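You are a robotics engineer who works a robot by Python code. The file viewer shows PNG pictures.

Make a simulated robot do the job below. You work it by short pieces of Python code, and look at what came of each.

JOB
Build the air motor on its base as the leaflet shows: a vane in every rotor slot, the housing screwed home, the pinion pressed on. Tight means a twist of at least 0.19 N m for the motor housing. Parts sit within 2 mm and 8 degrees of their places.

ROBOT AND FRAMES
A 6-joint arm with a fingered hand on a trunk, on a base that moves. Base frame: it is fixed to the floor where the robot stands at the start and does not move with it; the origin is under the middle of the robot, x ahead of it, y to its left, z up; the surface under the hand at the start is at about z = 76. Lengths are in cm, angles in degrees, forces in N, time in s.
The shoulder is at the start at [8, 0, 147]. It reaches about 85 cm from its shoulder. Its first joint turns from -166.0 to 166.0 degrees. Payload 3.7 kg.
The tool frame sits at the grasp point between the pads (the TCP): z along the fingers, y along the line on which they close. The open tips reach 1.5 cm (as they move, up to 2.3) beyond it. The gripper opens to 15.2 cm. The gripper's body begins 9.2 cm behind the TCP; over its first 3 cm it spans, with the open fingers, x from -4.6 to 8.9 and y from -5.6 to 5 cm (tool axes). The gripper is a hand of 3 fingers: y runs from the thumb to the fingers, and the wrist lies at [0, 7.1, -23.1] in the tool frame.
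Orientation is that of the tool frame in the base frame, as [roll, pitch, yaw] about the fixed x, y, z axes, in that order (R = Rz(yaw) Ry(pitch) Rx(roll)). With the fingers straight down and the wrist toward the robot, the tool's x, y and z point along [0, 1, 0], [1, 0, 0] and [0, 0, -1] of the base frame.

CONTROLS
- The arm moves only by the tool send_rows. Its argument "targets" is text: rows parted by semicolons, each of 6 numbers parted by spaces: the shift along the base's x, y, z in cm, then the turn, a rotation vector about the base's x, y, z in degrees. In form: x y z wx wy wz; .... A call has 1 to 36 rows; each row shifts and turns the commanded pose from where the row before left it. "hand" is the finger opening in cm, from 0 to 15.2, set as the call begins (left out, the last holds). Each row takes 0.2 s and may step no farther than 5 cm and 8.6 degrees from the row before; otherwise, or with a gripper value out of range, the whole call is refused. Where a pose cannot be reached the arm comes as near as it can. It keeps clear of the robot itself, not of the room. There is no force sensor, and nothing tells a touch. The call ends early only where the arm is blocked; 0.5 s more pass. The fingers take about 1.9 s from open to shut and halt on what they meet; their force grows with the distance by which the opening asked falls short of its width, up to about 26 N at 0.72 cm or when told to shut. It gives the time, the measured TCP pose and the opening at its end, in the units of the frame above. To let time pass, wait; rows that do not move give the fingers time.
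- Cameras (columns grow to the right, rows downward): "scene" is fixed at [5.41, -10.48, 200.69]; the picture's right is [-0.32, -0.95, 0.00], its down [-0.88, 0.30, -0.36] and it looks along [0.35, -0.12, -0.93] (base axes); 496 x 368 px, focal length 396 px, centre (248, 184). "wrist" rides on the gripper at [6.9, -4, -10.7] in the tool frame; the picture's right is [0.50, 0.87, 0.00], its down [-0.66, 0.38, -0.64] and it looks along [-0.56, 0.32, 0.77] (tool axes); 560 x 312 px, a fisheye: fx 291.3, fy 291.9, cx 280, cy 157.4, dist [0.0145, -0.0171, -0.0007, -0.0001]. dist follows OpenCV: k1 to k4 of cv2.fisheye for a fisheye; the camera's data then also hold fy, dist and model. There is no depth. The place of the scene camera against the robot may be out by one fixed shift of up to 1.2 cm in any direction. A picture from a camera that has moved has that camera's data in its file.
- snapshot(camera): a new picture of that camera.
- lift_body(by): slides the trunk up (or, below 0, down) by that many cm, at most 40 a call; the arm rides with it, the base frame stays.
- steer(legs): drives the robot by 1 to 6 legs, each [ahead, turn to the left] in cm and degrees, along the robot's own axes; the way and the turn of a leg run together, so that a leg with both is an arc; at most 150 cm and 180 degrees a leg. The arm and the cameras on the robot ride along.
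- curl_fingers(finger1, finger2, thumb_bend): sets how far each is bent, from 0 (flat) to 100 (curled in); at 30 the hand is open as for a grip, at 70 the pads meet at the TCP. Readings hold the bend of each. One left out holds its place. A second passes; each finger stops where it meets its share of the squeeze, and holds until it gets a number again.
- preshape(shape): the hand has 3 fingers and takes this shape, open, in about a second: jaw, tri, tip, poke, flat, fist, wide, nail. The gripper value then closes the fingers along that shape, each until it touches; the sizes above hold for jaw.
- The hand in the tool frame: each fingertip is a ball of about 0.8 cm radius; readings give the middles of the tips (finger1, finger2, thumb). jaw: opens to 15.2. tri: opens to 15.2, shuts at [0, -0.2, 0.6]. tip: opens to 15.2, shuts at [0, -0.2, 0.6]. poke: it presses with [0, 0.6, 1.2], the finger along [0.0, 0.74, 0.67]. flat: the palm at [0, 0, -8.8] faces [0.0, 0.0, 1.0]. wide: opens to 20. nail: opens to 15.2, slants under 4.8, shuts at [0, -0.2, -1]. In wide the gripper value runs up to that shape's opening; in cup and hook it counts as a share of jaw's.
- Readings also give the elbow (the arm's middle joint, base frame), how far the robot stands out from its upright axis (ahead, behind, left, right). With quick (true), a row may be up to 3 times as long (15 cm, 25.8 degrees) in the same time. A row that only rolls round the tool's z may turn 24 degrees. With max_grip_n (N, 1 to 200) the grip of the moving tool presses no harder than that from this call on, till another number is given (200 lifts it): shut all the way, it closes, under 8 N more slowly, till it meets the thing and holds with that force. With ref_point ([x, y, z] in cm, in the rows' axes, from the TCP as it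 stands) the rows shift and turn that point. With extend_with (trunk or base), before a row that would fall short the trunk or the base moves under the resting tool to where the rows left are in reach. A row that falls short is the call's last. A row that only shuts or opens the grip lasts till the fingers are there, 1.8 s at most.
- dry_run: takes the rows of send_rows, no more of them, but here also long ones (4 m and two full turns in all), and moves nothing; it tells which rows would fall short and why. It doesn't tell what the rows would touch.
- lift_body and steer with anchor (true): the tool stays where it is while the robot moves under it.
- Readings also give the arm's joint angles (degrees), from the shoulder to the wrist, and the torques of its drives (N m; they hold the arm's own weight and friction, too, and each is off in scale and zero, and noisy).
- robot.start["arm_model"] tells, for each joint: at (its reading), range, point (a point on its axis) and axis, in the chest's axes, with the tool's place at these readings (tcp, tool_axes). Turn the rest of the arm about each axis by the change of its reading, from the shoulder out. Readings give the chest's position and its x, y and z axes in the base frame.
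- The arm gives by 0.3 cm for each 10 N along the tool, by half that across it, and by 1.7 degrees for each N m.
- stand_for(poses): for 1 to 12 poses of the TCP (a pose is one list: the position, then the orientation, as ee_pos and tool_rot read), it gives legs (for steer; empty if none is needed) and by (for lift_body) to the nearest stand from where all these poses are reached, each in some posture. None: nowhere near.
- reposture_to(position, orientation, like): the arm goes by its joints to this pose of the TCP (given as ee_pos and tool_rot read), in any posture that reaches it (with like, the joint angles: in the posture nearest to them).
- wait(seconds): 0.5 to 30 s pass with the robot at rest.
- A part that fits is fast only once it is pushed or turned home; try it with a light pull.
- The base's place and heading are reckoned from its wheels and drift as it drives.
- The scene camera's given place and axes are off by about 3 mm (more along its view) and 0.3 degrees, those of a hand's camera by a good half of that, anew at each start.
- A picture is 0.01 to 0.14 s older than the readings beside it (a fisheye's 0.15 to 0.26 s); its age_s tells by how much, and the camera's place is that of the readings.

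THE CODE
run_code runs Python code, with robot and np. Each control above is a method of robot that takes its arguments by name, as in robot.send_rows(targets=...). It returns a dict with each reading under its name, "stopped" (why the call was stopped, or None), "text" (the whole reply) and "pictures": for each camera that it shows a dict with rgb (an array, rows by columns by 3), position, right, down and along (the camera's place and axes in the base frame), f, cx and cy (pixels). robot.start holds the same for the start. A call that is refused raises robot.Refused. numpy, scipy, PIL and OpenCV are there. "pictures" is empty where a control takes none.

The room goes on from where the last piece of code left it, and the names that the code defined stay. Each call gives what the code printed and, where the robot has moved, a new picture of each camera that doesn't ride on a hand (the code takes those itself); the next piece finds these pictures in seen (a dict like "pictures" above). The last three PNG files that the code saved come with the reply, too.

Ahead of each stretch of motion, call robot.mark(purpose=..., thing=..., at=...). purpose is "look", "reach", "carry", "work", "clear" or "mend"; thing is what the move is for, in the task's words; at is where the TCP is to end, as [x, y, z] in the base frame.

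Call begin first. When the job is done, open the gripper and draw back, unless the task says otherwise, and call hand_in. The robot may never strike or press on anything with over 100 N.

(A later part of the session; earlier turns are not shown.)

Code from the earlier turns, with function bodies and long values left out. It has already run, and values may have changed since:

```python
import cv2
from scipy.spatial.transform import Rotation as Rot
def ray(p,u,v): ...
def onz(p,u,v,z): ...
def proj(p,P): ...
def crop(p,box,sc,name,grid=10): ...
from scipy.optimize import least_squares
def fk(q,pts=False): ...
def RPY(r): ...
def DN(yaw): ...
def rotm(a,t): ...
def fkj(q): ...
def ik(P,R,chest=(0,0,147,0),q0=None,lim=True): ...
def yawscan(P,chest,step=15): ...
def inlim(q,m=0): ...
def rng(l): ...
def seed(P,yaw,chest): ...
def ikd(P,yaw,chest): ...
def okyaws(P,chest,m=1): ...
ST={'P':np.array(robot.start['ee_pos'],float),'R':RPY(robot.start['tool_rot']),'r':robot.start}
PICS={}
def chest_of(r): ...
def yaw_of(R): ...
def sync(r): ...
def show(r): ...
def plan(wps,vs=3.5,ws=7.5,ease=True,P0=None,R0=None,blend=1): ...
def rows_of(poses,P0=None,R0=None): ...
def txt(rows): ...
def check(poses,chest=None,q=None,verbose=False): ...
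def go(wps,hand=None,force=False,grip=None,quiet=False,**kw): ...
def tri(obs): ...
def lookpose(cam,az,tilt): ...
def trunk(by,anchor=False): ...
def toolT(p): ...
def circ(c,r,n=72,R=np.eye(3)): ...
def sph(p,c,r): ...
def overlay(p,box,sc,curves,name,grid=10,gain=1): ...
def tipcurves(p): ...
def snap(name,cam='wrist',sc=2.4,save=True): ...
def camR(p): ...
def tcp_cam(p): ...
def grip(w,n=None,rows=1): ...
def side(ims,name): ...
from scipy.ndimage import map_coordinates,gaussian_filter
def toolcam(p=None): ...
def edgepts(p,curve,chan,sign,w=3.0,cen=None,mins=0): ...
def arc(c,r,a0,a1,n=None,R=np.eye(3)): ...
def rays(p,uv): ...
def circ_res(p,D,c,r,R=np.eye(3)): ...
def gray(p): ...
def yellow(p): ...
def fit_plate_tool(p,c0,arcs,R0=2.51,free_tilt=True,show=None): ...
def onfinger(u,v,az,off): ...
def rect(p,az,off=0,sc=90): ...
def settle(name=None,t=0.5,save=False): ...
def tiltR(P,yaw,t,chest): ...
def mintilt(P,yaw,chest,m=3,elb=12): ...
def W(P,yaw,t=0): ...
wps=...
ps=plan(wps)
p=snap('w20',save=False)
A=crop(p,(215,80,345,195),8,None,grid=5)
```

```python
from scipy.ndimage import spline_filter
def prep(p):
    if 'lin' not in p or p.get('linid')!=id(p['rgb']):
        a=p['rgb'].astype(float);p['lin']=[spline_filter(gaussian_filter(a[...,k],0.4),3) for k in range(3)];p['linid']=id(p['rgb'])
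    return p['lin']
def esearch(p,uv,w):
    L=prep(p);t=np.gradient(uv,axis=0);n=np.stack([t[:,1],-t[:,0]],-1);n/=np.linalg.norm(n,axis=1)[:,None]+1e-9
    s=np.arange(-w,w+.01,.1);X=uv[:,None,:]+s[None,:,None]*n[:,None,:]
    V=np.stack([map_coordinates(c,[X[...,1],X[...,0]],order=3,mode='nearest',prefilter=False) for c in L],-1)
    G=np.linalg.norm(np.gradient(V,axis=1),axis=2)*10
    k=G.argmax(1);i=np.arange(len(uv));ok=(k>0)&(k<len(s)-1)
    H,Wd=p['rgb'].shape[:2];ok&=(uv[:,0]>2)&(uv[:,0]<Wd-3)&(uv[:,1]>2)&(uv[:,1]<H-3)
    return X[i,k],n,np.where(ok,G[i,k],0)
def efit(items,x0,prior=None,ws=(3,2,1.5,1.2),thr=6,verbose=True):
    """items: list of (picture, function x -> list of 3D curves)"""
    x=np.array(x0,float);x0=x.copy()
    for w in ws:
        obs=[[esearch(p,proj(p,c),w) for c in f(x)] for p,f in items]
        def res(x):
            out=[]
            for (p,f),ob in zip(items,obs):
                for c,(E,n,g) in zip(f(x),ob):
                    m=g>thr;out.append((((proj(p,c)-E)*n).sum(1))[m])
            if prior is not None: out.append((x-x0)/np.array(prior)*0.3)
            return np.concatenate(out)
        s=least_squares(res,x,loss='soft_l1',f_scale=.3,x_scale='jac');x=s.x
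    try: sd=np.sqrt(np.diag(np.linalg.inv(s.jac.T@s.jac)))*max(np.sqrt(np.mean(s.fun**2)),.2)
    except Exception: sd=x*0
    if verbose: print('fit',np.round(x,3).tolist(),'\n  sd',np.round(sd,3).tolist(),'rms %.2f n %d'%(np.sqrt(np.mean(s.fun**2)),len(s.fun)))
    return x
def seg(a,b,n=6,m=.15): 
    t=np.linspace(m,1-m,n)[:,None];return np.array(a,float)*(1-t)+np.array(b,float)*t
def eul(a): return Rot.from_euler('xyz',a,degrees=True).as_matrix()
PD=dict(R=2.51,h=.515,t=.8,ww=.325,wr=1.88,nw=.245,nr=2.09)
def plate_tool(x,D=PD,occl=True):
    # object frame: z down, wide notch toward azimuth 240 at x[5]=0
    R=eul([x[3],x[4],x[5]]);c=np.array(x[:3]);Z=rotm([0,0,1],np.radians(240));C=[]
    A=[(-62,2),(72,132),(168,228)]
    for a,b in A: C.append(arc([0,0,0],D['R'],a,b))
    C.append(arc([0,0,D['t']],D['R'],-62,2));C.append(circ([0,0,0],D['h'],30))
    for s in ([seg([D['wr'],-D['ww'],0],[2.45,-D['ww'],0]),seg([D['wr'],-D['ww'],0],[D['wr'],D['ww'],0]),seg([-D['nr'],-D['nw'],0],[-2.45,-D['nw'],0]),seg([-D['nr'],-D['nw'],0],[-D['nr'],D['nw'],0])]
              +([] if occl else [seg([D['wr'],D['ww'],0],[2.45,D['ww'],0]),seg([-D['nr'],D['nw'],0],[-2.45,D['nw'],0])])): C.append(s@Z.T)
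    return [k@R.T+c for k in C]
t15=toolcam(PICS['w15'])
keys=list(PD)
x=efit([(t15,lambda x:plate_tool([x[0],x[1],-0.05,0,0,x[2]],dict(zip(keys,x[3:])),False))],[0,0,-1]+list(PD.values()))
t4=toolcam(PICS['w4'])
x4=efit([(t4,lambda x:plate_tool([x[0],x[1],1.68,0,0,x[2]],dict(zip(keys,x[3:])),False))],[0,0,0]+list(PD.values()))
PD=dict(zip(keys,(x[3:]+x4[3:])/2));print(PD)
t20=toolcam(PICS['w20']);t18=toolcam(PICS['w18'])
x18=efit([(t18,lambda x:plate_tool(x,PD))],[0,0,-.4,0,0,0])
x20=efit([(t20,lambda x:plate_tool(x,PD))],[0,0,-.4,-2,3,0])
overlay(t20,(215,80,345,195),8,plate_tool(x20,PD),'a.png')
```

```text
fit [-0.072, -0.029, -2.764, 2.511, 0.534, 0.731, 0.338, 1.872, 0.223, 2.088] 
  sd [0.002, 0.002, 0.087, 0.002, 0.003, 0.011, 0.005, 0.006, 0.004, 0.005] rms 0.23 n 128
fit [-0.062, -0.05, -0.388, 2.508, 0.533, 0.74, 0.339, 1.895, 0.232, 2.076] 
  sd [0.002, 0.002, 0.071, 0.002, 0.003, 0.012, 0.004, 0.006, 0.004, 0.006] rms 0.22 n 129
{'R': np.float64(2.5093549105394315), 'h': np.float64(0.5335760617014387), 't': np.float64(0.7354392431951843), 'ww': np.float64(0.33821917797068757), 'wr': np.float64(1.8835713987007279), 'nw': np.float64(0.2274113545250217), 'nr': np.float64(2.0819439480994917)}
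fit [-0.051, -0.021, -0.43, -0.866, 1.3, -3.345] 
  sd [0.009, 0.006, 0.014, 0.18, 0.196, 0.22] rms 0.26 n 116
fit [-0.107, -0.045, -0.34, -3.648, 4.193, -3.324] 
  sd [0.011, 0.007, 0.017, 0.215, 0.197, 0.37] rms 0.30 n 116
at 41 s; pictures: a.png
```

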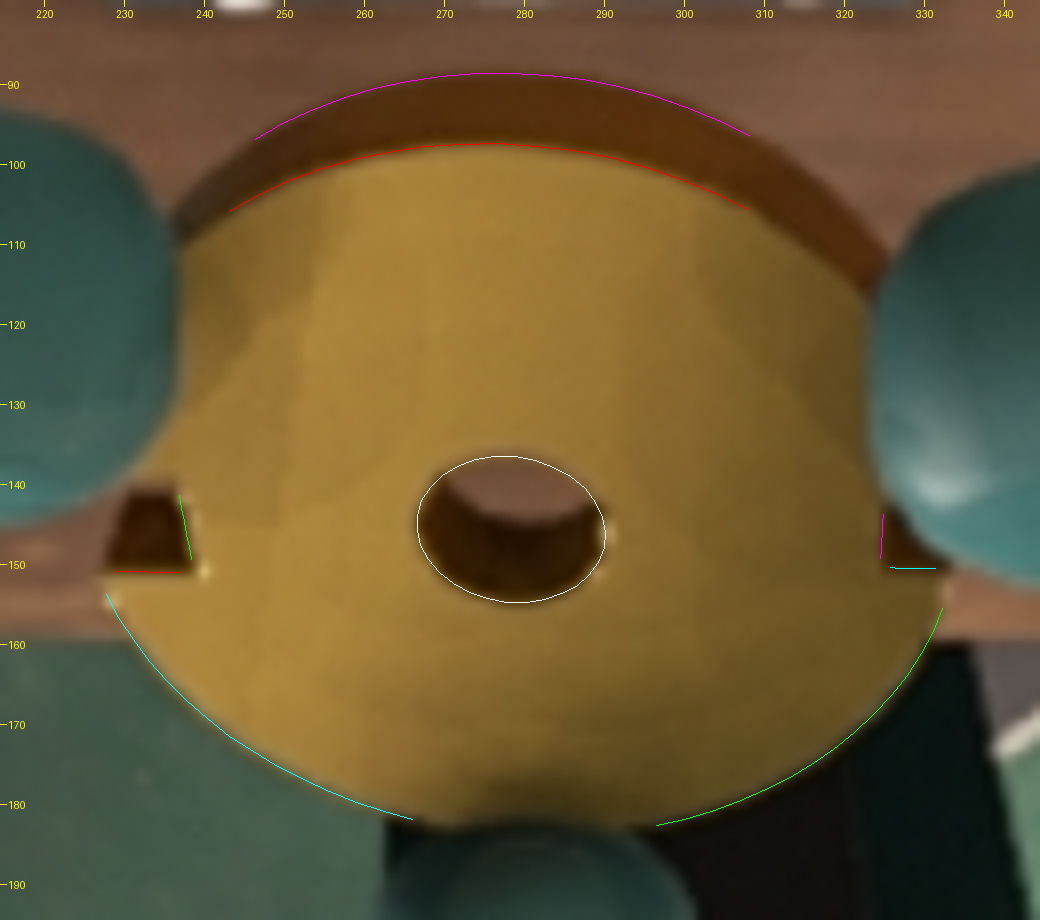

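```python
def Rz(a): return rotm([0,0,1],np.radians(a))
def camaz(p,c): 
    d=np.array(p['position'])-np.array(c);return np.degrees(np.arctan2(d[1],d[0]))
def silh(p,c,r,z0,z1,n=8):
    d=np.array(p['position'])[:2]-np.array(c)[:2];D=np.linalg.norm(d);a=np.arctan2(d[1],d[0]);b=np.arccos(r/D)
    return [seg([c[0]+r*np.cos(a+s*b),c[1]+r*np.sin(a+s*b),z0],[c[0]+r*np.cos(a+s*b),c[1]+r*np.sin(a+s*b),z1],n,0) for s in(1,-1)]
def base_fit_curves(p,x,which):
    cx,cy,yaw,zt,Rt,a1,r1,a2,r2,zp,hx,hy=x;c=np.array([cx,cy,0]);Z=Rz(yaw);az=camaz(p,c);C=[]
    C.append(arc(c+[0,0,zt],Rt,az-60,az+60));C.append(arc(c+[0,0,zt],Rt,az+140,az+220))
    C+=silh(p,c+Z@[0,a1,0],r1,zt+1.5,85.0);C+=silh(p,c+Z@[0,-a2,0],r2,zt+1.5,85.0)
    E={'front':([-hx,-hy],[-hx,hy]),'left':([-hx,hy],[hx*.6,hy]),'right':([-hx,-hy],[hx*.6,-hy])}
    for k in which: C.append(seg(c+Z@np.r_[E[k][0],zp],c+Z@np.r_[E[k][1],zp],12,.05))
    return C
x0=[45.58,2.34,-5,80.75,2.5,2.2,.27,2.28,.19,76.8,4.15,4.95]
xb=efit([(PICS['w20'],lambda x:base_fit_curves(PICS['w20'],x,['front','left','right'])),(PICS['w1'],lambda x:base_fit_curves(PICS['w1'],x,['front','right']))],x0,ws=(2,1.5,1.2,1.2),thr=4)
overlay(PICS['w20'],(215,0,345,90),9,base_fit_curves(PICS['w20'],xb,['front','left','right']),'a.png')
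overlay(PICS['w1'],(290,130,410,260),8,base_fit_curves(PICS['w1'],xb,['front','right']),'b.png')
```

```text
fit [45.566, 2.356, -4.872, 80.882, 2.396, 2.186, 0.304, 2.334, 0.214, 76.87, 4.182, 4.972] 
  sd [0.007, 0.008, 0.182, 0.012, 0.006, 0.012, 0.008, 0.014, 0.009, 0.021, 0.016, 0.009] rms 0.38 n 210
at 41 s; pictures: a.png, b.png
```

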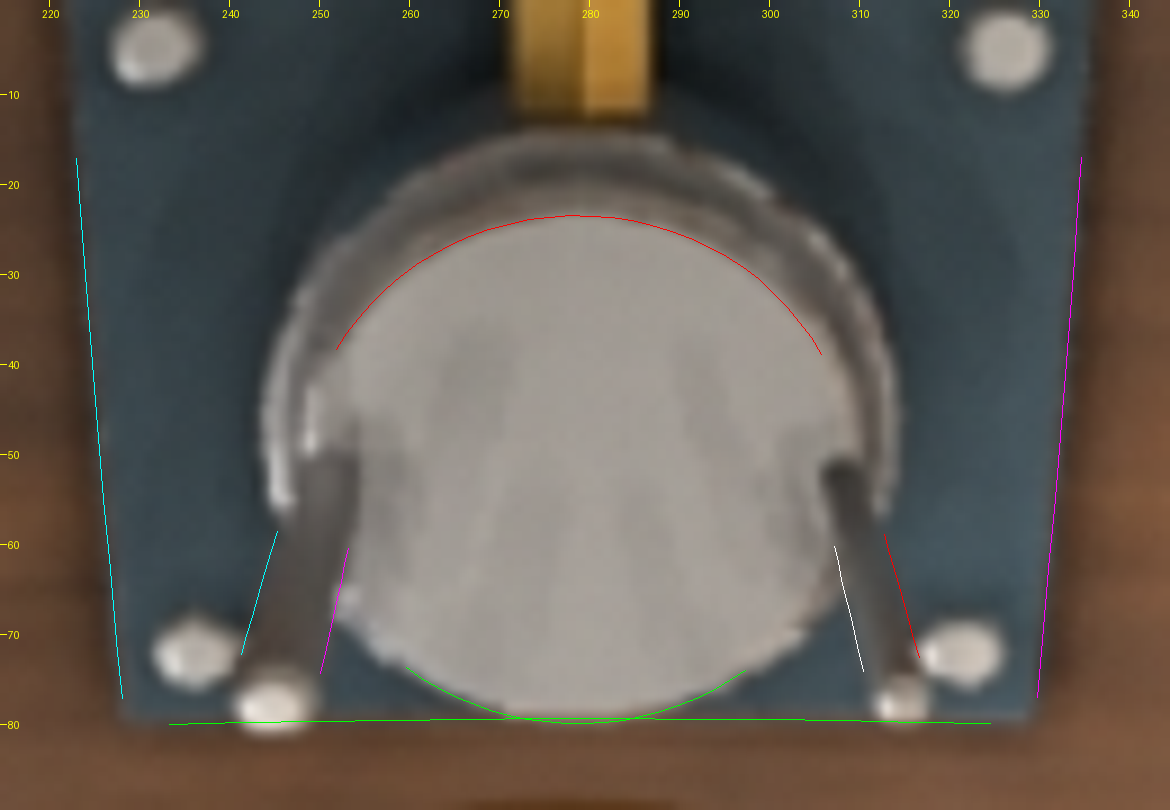

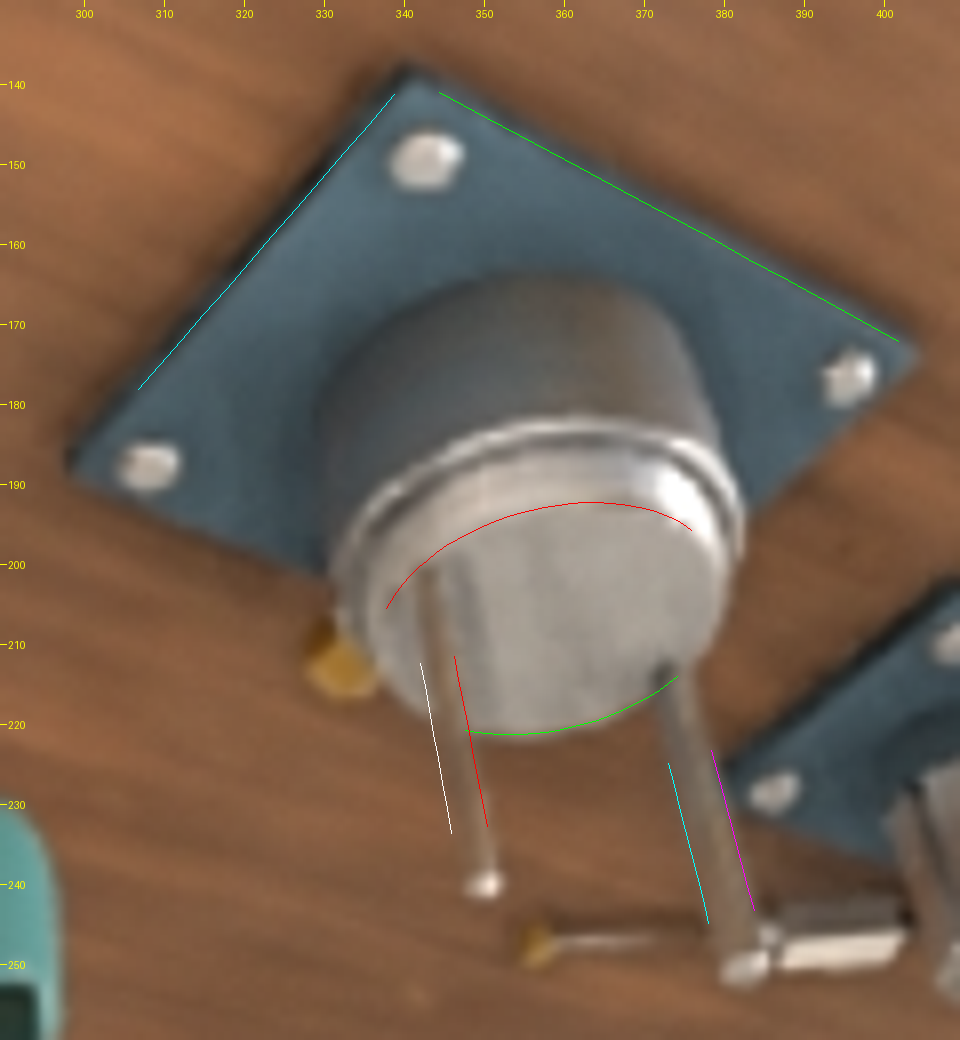

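```python
BASE=np.array([45.566,2.356,0.]);BYAW=-4.9
def maskof(p,dil=3,yel=True):
    a=p['rgb'].astype(float);r,g,b=a[...,0],a[...,1],a[...,2]
    m=((g>r*1.2+4)&(g>b*0.99))
    if yel: m|=((g>b*1.75)&(r>60))
    m=cv2.morphologyEx(m.astype(np.uint8),cv2.MORPH_OPEN,np.ones((3,3),np.uint8))
    return cv2.dilate(m,np.ones((2*dil+1,2*dil+1),np.uint8))>0
def screws_curves(p,c,yaw,S,which=(0,1,2,3)):
    sx,sy,z,r=S;C=[]
    for k,(a,b) in enumerate([(1,1),(1,-1),(-1,1),(-1,-1)]):
        if k in which:
            q=c+Rz(yaw)@[a*sx,b*sy,z];C.append(circ(q,r,20))
    return C
S=efit([(PICS['w20'],lambda x:screws_curves(0,BASE+[x[4],x[5],0],BYAW,x[:4])),(PICS['w1'],lambda x:screws_curves(0,BASE+[x[4],x[5],0],BYAW,x[:4],(1,2,3)))],[3.28,4.095,77.05,.38,0,0],ws=(2,1.5,1.2))
SC=S[:4]
def hold_pose(Pw,Rw,x):
    """tool pose that puts an object (pose x in tool) at Pw,Rw"""
    R=Rw@eul(x[3:6]).T;return np.array(Pw)-R@np.array(x[:3]),R
P,R=hold_pose(BASE+[0,0,87.4],DN(BYAW-30),x20);print(P,Rot.from_matrix(R).as_euler('xyz',degrees=True))
OFF=tcp_cam(PICS['w20'])[0]-ST['P'];print(OFF)
robot.mark(purpose='carry',thing='end plate',at=P.tolist())
r=go([(P-OFF*[1,1,.5],R)],vs=1.3)
p=settle('w21')
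t=toolcam(p);x21=efit([(t,lambda x:plate_tool(x,PD))],x20)
overlay(p,(190,0,370,200),6,base_fit_curves(p,xb,['left','right'])+screws_curves(p,BASE,BYAW,SC),'a.png')
```

```text
fit [3.297, 4.095, 77.072, 0.406, 0.001, 0.014] 
  sd [0.011, 0.009, 0.018, 0.007, 0.01, 0.01] rms 0.45 n 130
[45.61  2.29 87.05] [-176.59    4.39  -37.96]
[-0.11 -0.04  0.28]
check True rows 5 margin 10.3 qend [  9.16  10.7    0.   108.56  39.2  -96.14 133.25]
t 42.1 pos [45.97, 2.46, 87.02] rot [-176.8, 4.4, -37.9] w 3.82 stop None 
  q [8.7, 11.1, 0.0, 108.4, 39.0, -96.3, 133.6] tq [0.25, 9.04, 0.63, 5.69, 0.61, 0.52, 0.06] 
  tips [[2.52, 1.41, -1.1], [-2.52, 1.47, -0.76], [0.02, -3.02, -0.76]] chest [0.02, -0.0, 132.58] [-0.16, -0.12, 0.1]
  cmd [45.72  2.33 86.91] err [0.25 0.13 0.11] rot err [-0.16  0.14  0.08]
t 42.6 pos [45.96, 2.47, 87.04] rot [-176.8, 4.4, -37.9] w 3.82 stop None 
  q [8.7, 11.1, 0.0, 108.5, 39.0, -96.3, 133.6] tq [0.25, 9.17, 0.72, 5.39, 0.61, 0.51, 0.09] 
  tips [[2.52, 1.41, -1.1], [-2.52, 1.47, -0.76], [0.02, -3.02, -0.76]] chest [0.01, -0.0, 132.58] [-0.16, -0.12, 0.1]
  tcp by cam [45.84  2.43 87.22]
fit [-0.119, -0.046, -0.315, -3.115, 4.031, -3.797] 
  sd [0.01, 0.007, 0.016, 0.2, 0.203, 0.27] rms 0.28 n 111
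at 43 s; pictures: scene, a.png
```

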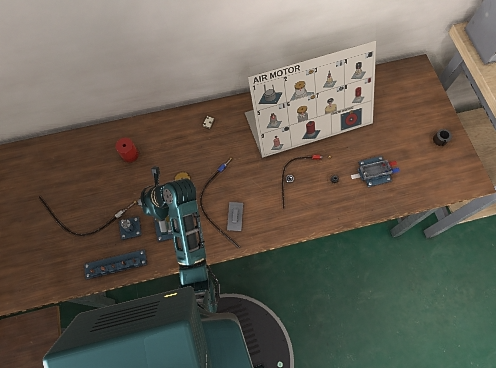

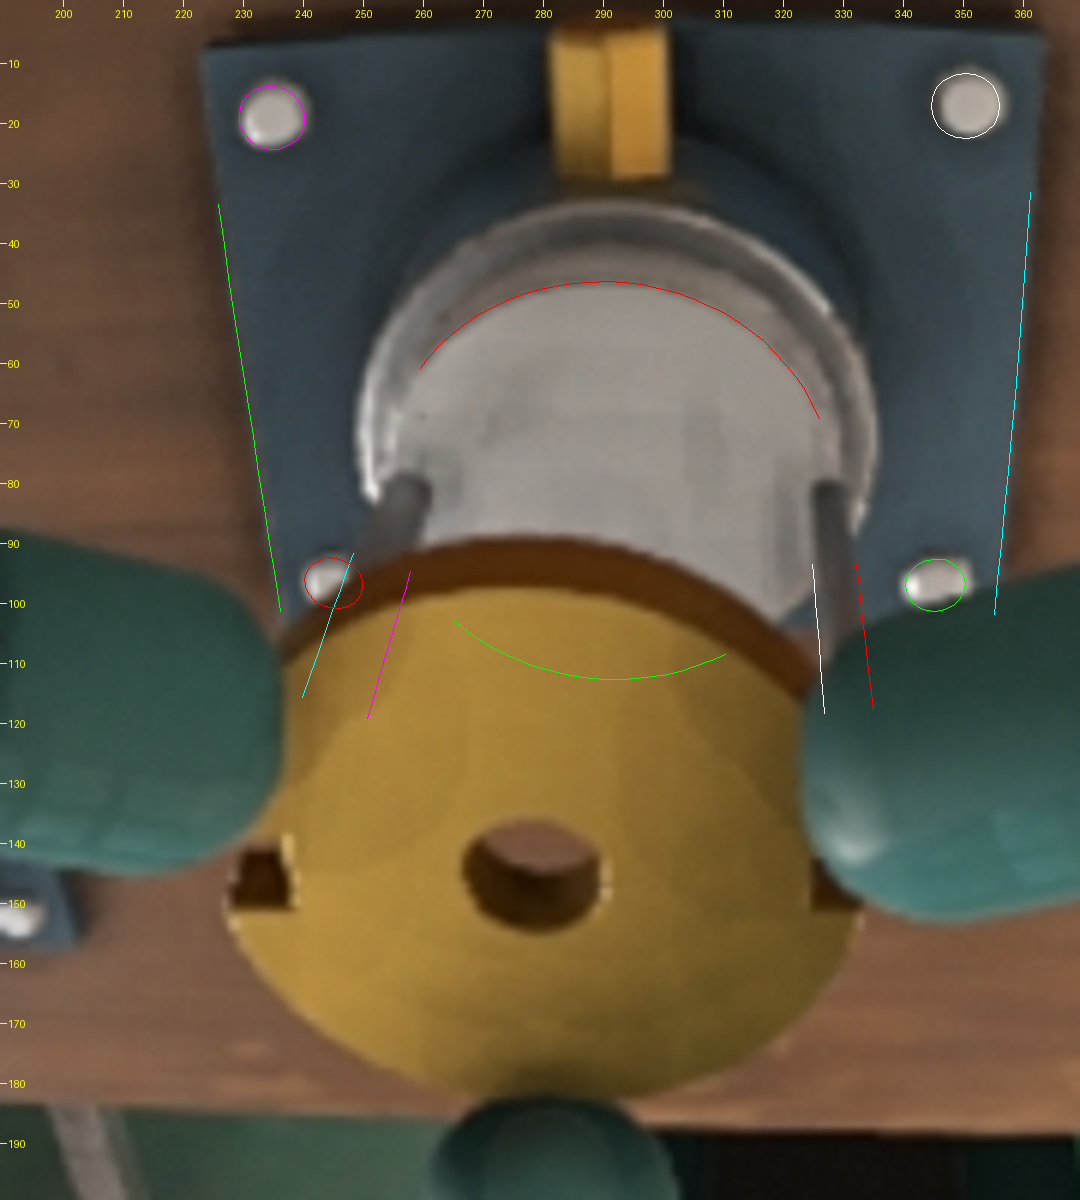

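```python
def visible(p,curves,mask):
    out=[]
    for c in curves:
        uv=np.round(proj(p,c)).astype(int);H,Wd=mask.shape
        ok=(uv[:,0]>2)&(uv[:,0]<Wd-3)&(uv[:,1]>2)&(uv[:,1]<H-3)
        ok[ok]=~mask[uv[ok,1],uv[ok,0]];out.append(ok)
    return out
def fitmasked(p,fun,x0,mask,prior=None,ws=(2,1.5,1.2),verbose=True,thr=6):
    vis=visible(p,fun(np.array(x0,float)),mask)
    runs=[]
    for i,ok in enumerate(vis):
        idx=np.where(ok)[0]
        for rr in np.split(idx,np.where(np.diff(idx)>1)[0]+1):
            if len(rr)>=3: runs.append((i,rr))
    def g(x):
        C=fun(x);return [C[i][rr] for i,rr in runs]
    return efit([(p,g)],x0,prior,ws,thr,verbose),g
def base_curves(p,x,top=True,pins=True):
    y=xb.copy();y[0]=BASE[0]+x[0];y[1]=BASE[1]+x[1];y[2]=BYAW+x[3]
    C=base_fit_curves(p,y,['left','right']);C=([C[0]] if top else [])+(C[2:6] if pins else [])+C[6:]
    C+=screws_curves(p,BASE+[x[0],x[1],0],BYAW+x[3],SC,(0,1))
    return [c+[0,0,x[2]] for c in C]
def world_of(p,x):
    P,R=tcp_cam(p);return P+R@np.array(x[:3]),R@eul(x[3:6])
def plate_err(p,x0,top=True):
    t=toolcam(p);x=efit([(t,lambda x:plate_tool(x,PD))],x0,verbose=True)
    d,g=fitmasked(p,lambda x:base_curves(p,x,top),[0,0,0,0],maskof(p,4),prior=[.2,.2,.05,.2])
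    Pw,Rw=world_of(p,x);e=Pw-(BASE+d[:3]);er=np.degrees(Rot.from_matrix(Rw@DN(BYAW+d[3]-30).T).as_rotvec())
    print('plate rel. base',np.round(e,3),'rot',er);return x,e,er
x21,e,er=plate_err(PICS['w21'],x21)
def nudge(d,rot=(0,0,0),about=None,n=1,**kw):
    Rr=Rot.from_rotvec(np.radians(rot)).as_matrix();P=ST['P']+np.array(d,float)
    if about is not None:
        a=ST['R']@np.array(about,float);P=P+a-Rr@a
    L=max(np.linalg.norm(P-ST['P']),1e-3)
    return go([(P,Rr@ST['R'])],vs=L/n*1.001 if n>1 else 4,ease=False,quiet=kw.pop('quiet',False),**kw)
r=nudge([-e[0],-e[1],86.85-e[2]],rot=-er*[.7,.7,1],about=x21[:3],n=2)
p=settle('w22');x22,e,er=plate_err(p,x21)
```

```text
fit [-0.118, -0.046, -0.316, -3.099, 4.059, -3.793] 
  sd [0.01, 0.007, 0.016, 0.2, 0.198, 0.265] rms 0.28 n 111
fit [0.02, -0.032, 0.144, -0.8] 
  sd [0.012, 0.007, 0.032, 0.122] rms 0.41 n 86
plate rel. base [ 0.19  0.19 87.4 ] rot [ 0.42 -0.26  1.45]
check True rows 2 margin 19.5 qend [  9.19   9.88   0.   108.54  38.28 -94.9  133.67]
t 43.6 pos [45.68, 2.14, 86.47] rot [-176.8, 4.4, -39.3] w 3.82 stop None 
  q [9.0, 10.1, 0.0, 108.4, 38.4, -94.9, 133.8] tq [-0.23, 9.69, 0.8, 5.4, 0.59, 0.48, 0.11] 
  tips [[2.52, 1.41, -1.1], [-2.52, 1.47, -0.76], [0.02, -3.02, -0.76]] chest [0.01, -0.0, 132.58] [-0.16, -0.12, 0.1]
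  cmd [45.53  2.14 86.36] err [0.15 0.   0.11] rot err [ 0.13 -0.04  0.13]
t 44.1 pos [45.69, 2.16, 86.49] rot [-176.8, 4.4, -39.3] w 3.82 stop None 
  q [9.0, 10.1, 0.0, 108.4, 38.4, -94.9, 133.8] tq [0.22, 9.79, 0.61, 5.4, 0.64, 0.53, 0.08] 
  tips [[2.52, 1.41, -1.1], [-2.52, 1.47, -0.76], [0.02, -3.02, -0.76]] chest [0.01, -0.0, 132.58] [-0.16, -0.12, 0.1]
  tcp by cam [45.64  2.25 86.46]
fit [-0.106, -0.055, -0.345, -3.33, 4.373, -2.668] 
  sd [0.013, 0.008, 0.02, 0.284, 0.256, 0.641] rms 0.37 n 116
fit [0.078, 0.001, 0.041, -0.609] 
  sd [0.011, 0.007, 0.028, 0.135] rms 0.44 n 93
plate rel. base [-0.05 -0.03 86.78] rot [-0.09 -0.19 -1.35]
at 44 s; pictures: scene
```

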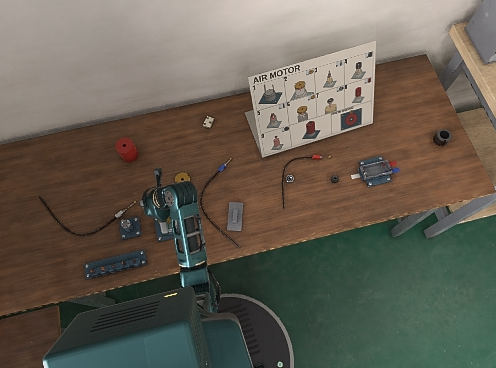

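```python
robot.mark(purpose='carry',thing='end plate',at=[45.6,2.3,81.3])
r=nudge([0.0,0.03,-1.2],rot=(0,0,1.0),about=x21[:3],n=5)
p=snap('w23',save=False);print(tcp_cam(p)[0])
x23,e,er=plate_err(p,x21)
crop(p,(190,30,370,200),7,'a.png')
```

```text
check True rows 5 margin 20.4 qend [  9.22   9.43   0.   106.4   38.57 -93.44 131.33]
t 45.6 pos [45.59, 2.19, 85.28] rot [-176.8, 4.4, -38.7] w 3.82 stop None 
  q [9.0, 9.6, 0.0, 106.4, 38.5, -93.3, 131.7] tq [0.37, 8.8, 0.66, 5.4, 0.61, 0.5, 0.12] 
  tips [[2.52, 1.41, -1.1], [-2.52, 1.47, -0.76], [0.02, -3.02, -0.76]] chest [-0.01, -0.0, 132.58] [-0.16, -0.12, 0.1]
  cmd [45.53  2.17 85.16] err [0.06 0.02 0.12] rot err [ 0.14 -0.04 -0.27]
[45.6   2.19 85.23]
fit [-0.13, -0.048, -0.306, -3.478, 3.963, -4.494] 
  sd [0.012, 0.006, 0.018, 0.219, 0.198, 0.284] rms 0.29 n 110
fit [0.066, -0.096, -0.008, 0.676] 
  sd [0.013, 0.008, 0.034, 0.12] rms 0.44 n 80
plate rel. base [-0.1   0.02 85.55] rot [ 0.04  0.09 -0.14]
at 46 s; pictures: scene, a.png
```

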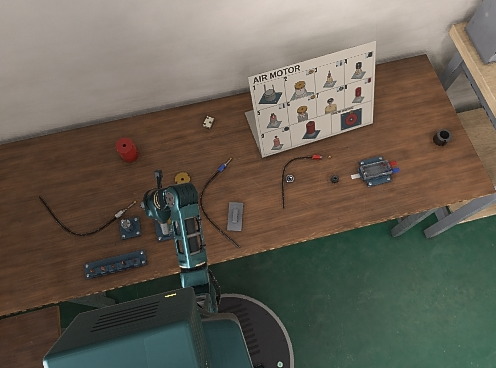

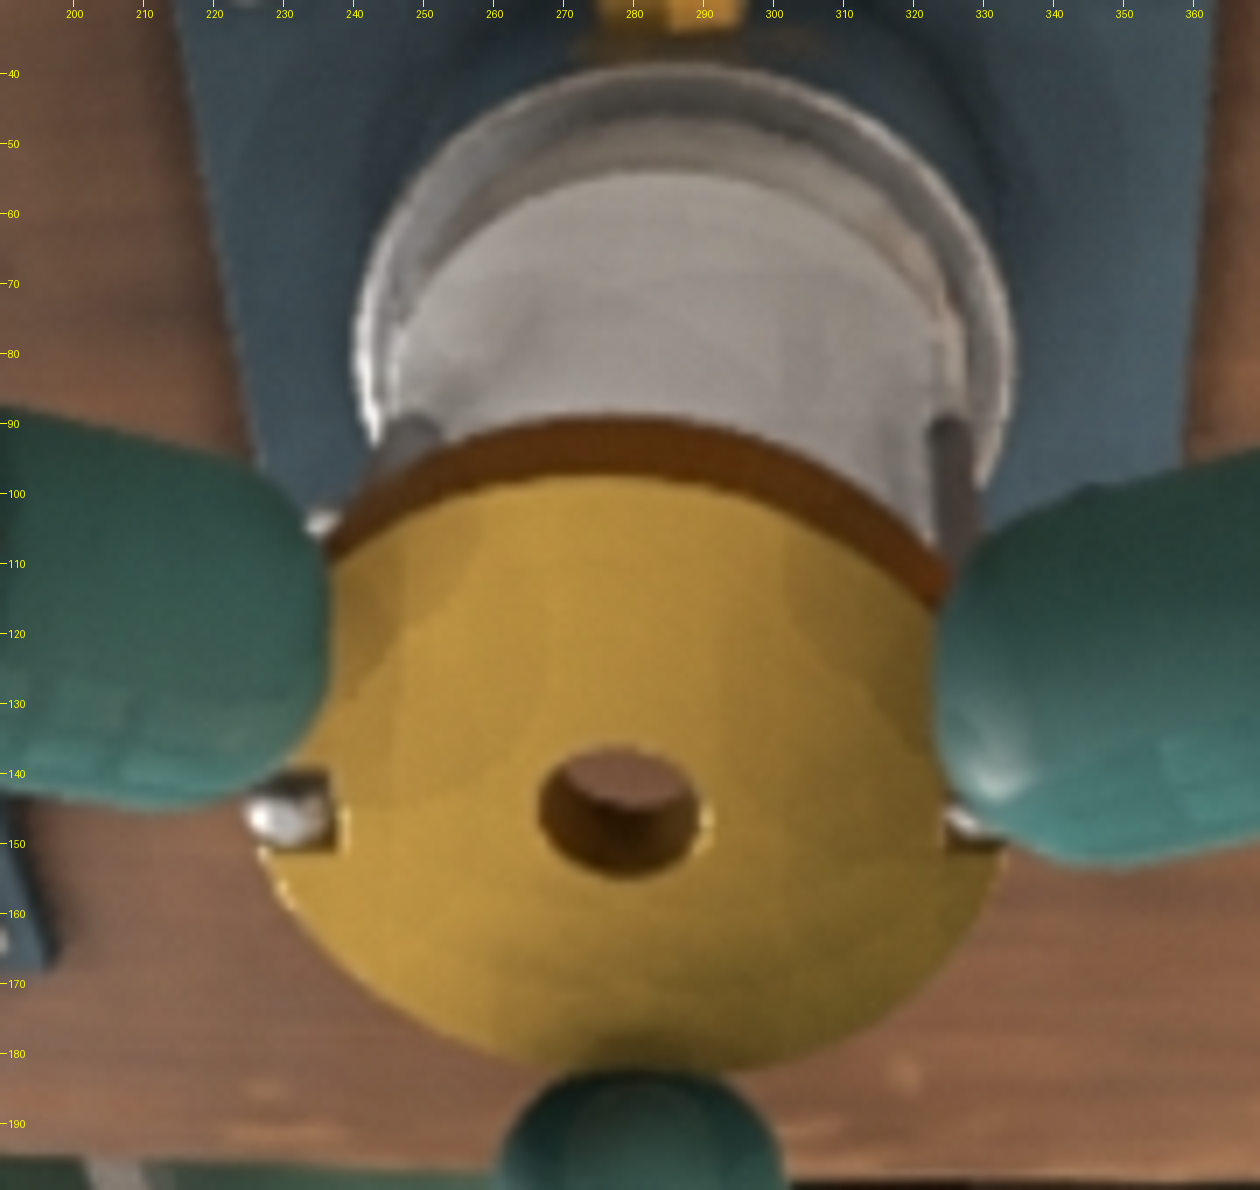

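```python
r=nudge([0.02,0.02,-4.05],n=7)
p=snap('w24',save=False);print(tcp_cam(p)[0])
t=toolcam(p);x24=efit([(t,lambda x:plate_tool(x,PD))],x21);Pw,Rw=world_of(p,x24);print(Pw,np.degrees(Rot.from_matrix(Rw@DN(BYAW-30).T).as_rotvec()))
overlay(p,(190,30,370,200),7,[circ(BASE+[0,0,81.62],2.51)],'a.png')
```

```text
check True rows 7 margin 22.5 qend [  9.18   7.86   0.    99.43  38.55 -86.73 126.05]
t 47.5 pos [45.59, 2.32, 81.23] rot [-176.9, 4.5, -38.7] w 3.83 stop None 
  q [8.9, 8.0, 0.0, 99.7, 38.5, -86.8, 126.6] tq [0.28, 8.28, 0.8, 5.61, 0.86, 0.49, 0.14] 
  tips [[2.52, 1.41, -1.1], [-2.52, 1.47, -0.76], [0.02, -3.02, -0.76]] chest [0.02, -0.0, 132.58] [-0.16, -0.12, 0.1]
  cmd [45.55  2.19 81.11] err [0.04 0.13 0.12] rot err [ 0.12  0.1  -0.26]
[45.51  2.29 81.21]
fit [-0.07, -0.078, -0.39, -2.791, 4.77, -0.581] 
  sd [0.015, 0.009, 0.023, 0.279, 0.242, 0.404] rms 0.34 n 105
[45.51  2.36 81.61] [ 0.13 -0.5  -3.44]
at 48 s; pictures: scene, a.png
```

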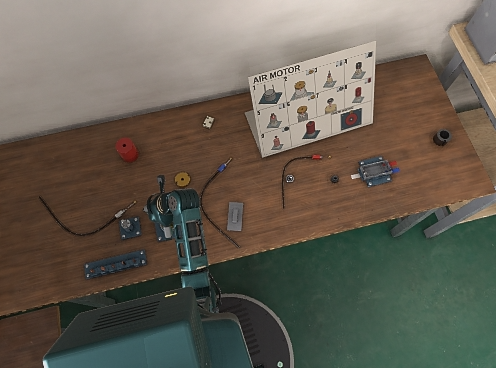

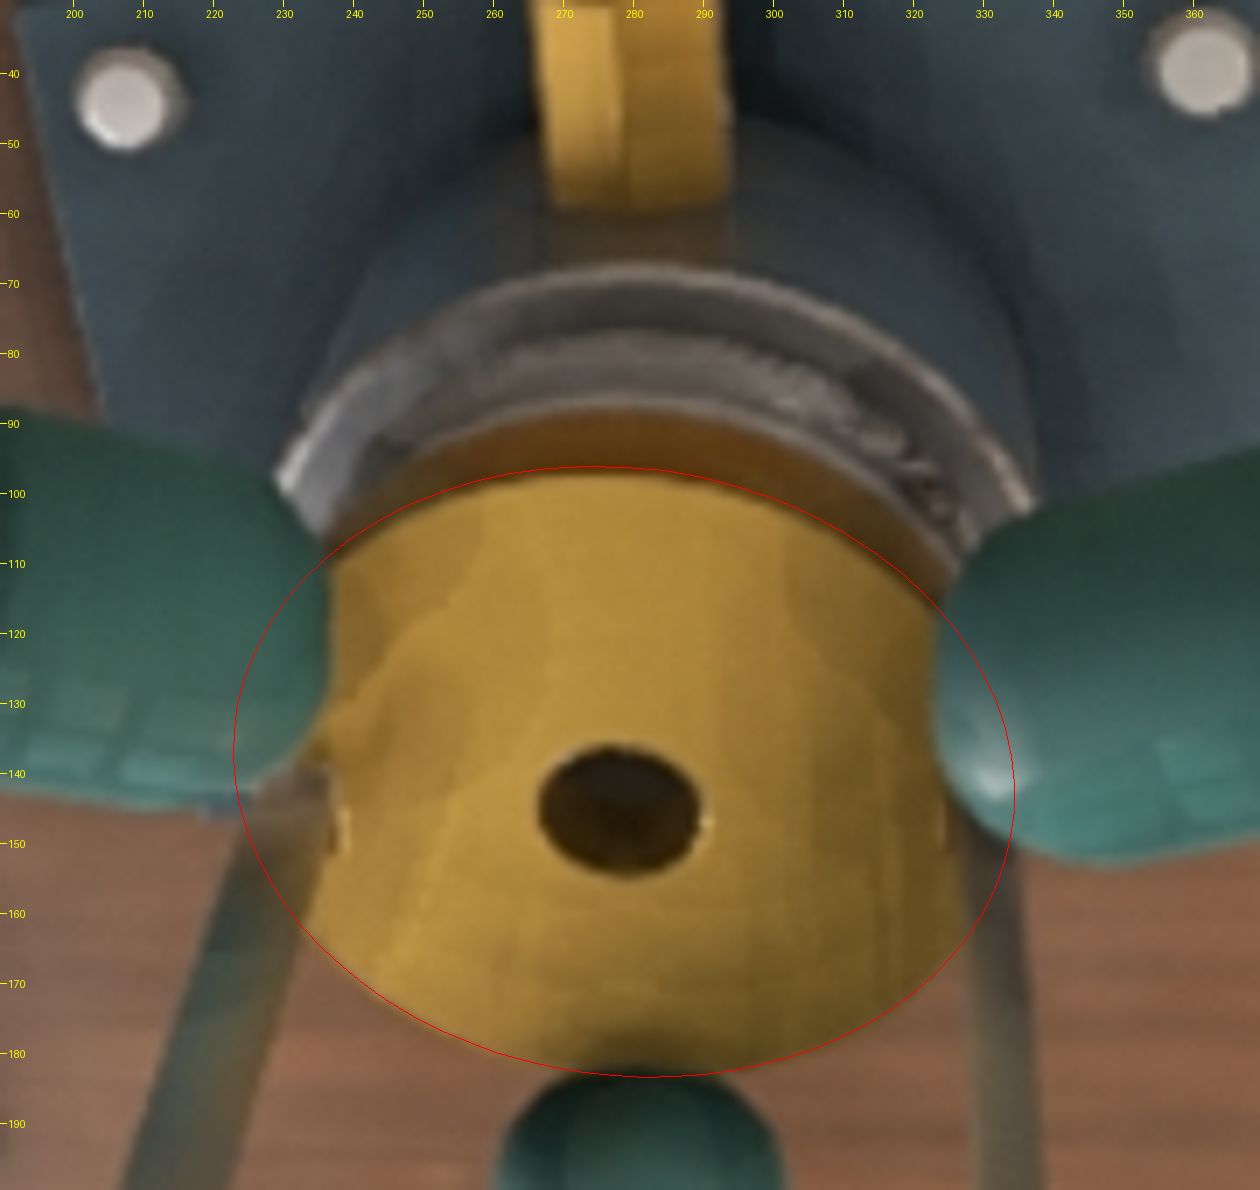

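```python
r=nudge([0,0,-0.2])
robot.mark(purpose='clear',thing='end plate',at=[45.6,2.3,89])
r=grip(5.9)
r=go([(ST['P']+[0,0,3],ST['R']),((45.6,2.3,88.6),-36)],vs=2.0)
r=robot.preshape(shape='jaw');ST['r']=r
p=snap('w25',save=False);print(tcp_cam(p)[0])
overlay(p,(210,10,350,130),9,[circ(BASE+[0,0,81.62],2.51),circ(BASE+[0,0,81.62],.53)],'a.png')
robot.mark(purpose='reach',thing='rotor',at=[49.2,14.9,84])
r=go([((49.2,14.9,88.6),-35)])
p=snap('w26');print(tcp_cam(p)[0])
```

```text
check True rows 1 margin 28.6 qend [  9.18   7.75   0.    99.13  38.57 -86.42 125.78]
t 48.2 pos [45.67, 2.23, 81.18] rot [-176.8, 4.4, -38.6] w 3.82 stop None 
  q [8.9, 7.9, 0.0, 99.5, 38.6, -86.5, 126.4] tq [0.06, 7.96, 0.83, 5.4, 0.58, 0.43, 0.09] 
  tips [[2.52, 1.41, -1.1], [-2.52, 1.47, -0.76], [0.02, -3.02, -0.76]] chest [-0.01, -0.01, 132.58] [-0.16, -0.12, 0.1]
  cmd [45.55  2.19 80.91] err [0.12 0.04 0.27] rot err [ 0.14 -0.04 -0.17]
t 49.8 pos [45.65, 2.32, 81.0] rot [-176.8, 4.4, -38.7] w 5.88 stop None 
  q [8.9, 7.9, 0.0, 99.3, 38.5, -86.4, 126.4] tq [0.15, 8.7, 0.88, 5.26, 0.59, 0.39, 0.07] 
  tips [[3.33, 1.9, -0.32], [-3.28, 1.85, -0.19], [-0.01, -3.68, -0.29]] chest [-0.01, -0.0, 132.58] [-0.16, -0.12, 0.1]
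check True rows 5 margin 15.4 qend [  5.97  11.15   0.   113.2   34.31 -99.55 133.61]
t 51.3 pos [45.64, 2.33, 88.82] rot [180.0, 0.0, -36.1] w 5.88 stop None 
  q [5.7, 11.4, 0.0, 113.3, 34.3, -99.8, 134.0] tq [0.65, 9.19, 0.83, 4.58, 0.55, 0.4, 0.07] 
  tips [[3.33, 1.9, -0.32], [-3.28, 1.85, -0.19], [-0.04, -3.77, -0.36]] chest [-0.01, -0.01, 132.58] [-0.16, -0.12, 0.1]
  cmd [45.6  2.3 88.6] err [0.04 0.03 0.22] rot err [-0.  -0.  -0.1]
[45.55  2.26 88.7 ]
check True rows 5 margin 16.8 qend [-13.65  18.17   0.   102.66  25.08 -88.72 145.5 ]
t 53.8 pos [49.28, 15.01, 88.78] rot [179.8, -0.2, -35.1] w 15.2 stop None 
  q [-14.0, 18.6, 0.0, 102.3, 24.8, -88.7, 145.7] tq [0.63, 11.34, 0.63, 5.09, 0.46, 0.66, 0.03] 
  tips [[7.24, 4.16, 0.58], [-7.31, 4.26, 0.56], [-0.04, -8.39, 0.56]] chest [-0.02, -0.0, 132.58] [-0.16, -0.12, 0.1]
  cmd [49.2 14.9 88.6] err [0.08 0.11 0.18] rot err [-0.28 -0.05 -0.1 ]
[49.24 15.07 88.79]
at 54 s; pictures: scene, a.png, w26.png
```

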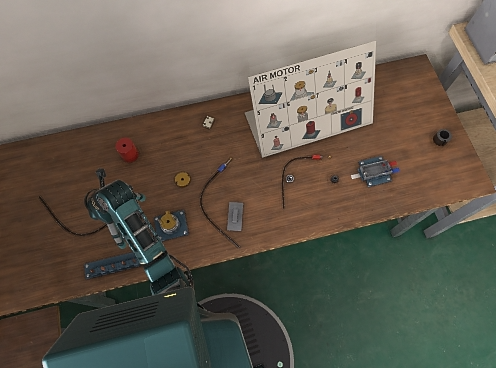

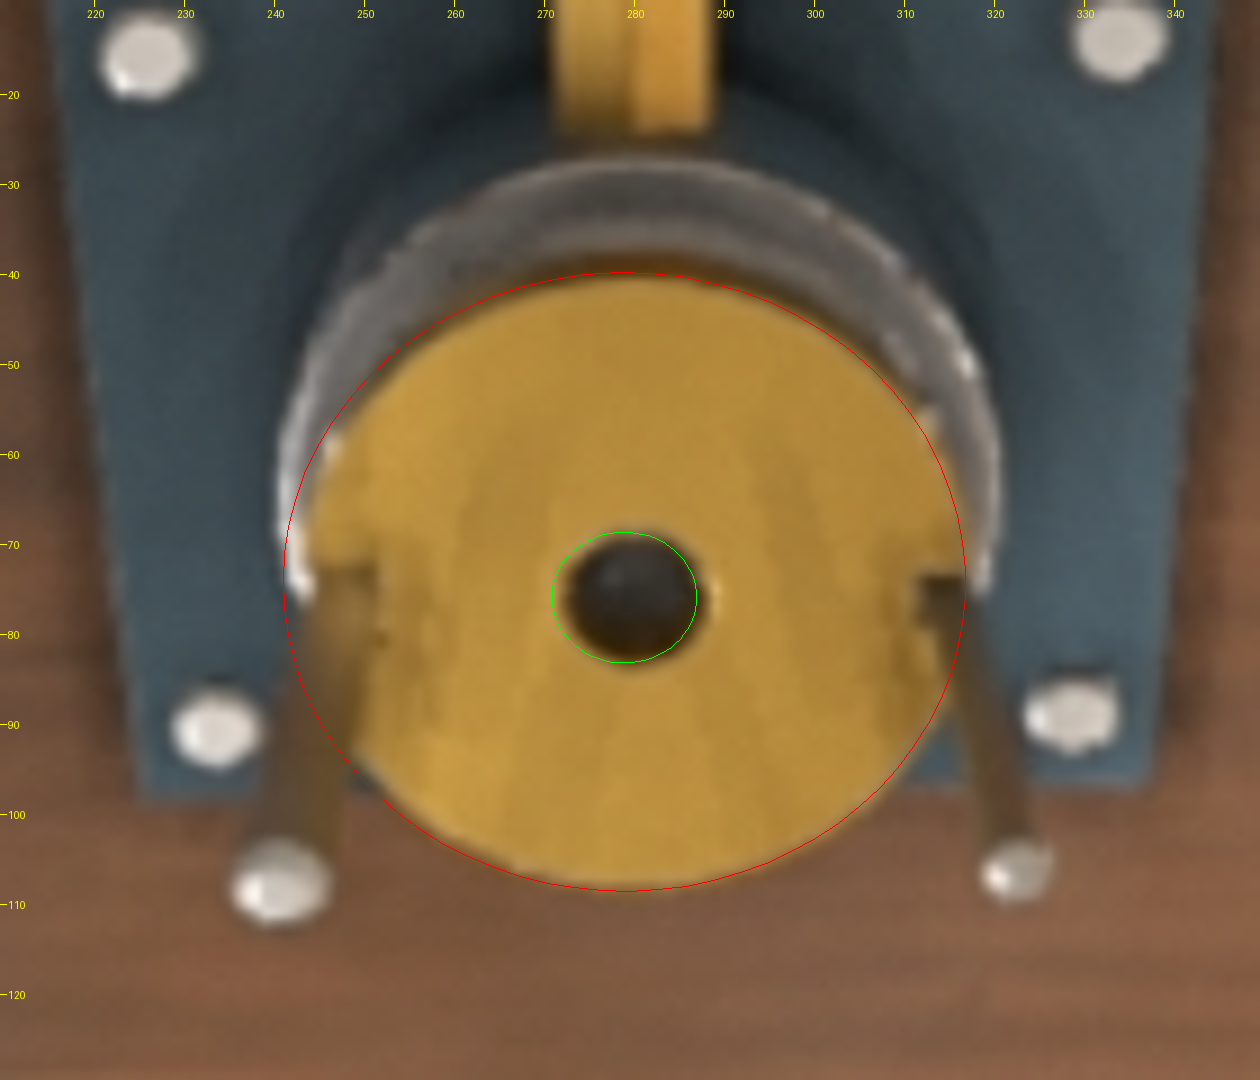

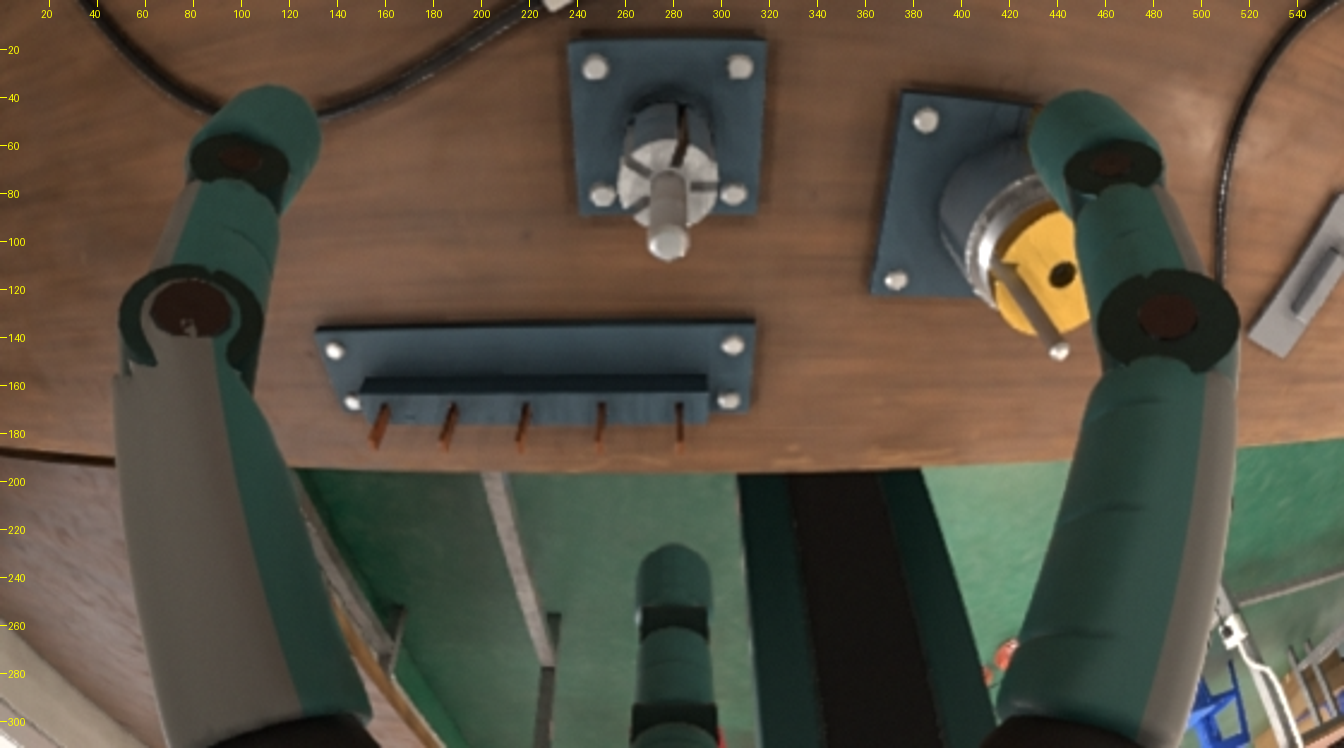

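```python
p=PICS['w26']
def gam(p,g=1.5):
    q=dict(p);q['rgb']=(255*(p['rgb']/255.)**(1/g)).astype(np.uint8);return q
crop(gam(p,1.3),(245,30,315,115),12,'a.png',grid=5)
crop(gam(p,1.5),(140,145,305,200),8,'b.png',grid=5)
s=snap('s3','scene',save=False)
crop(gam(PICS['w20'],1.5),(85,0,185,70),12,'c.png',grid=5)
print('rotor tip',tri([('w1',421.5,269.8),('w20',100,51.5),('w26',277.8,100.8)]))
```

```text
rotor tip (array([49.16, 15.09, 84.73]), array([0.13, 0.06, 0.15]))
at 54 s; pictures: a.png, b.png, c.png
```

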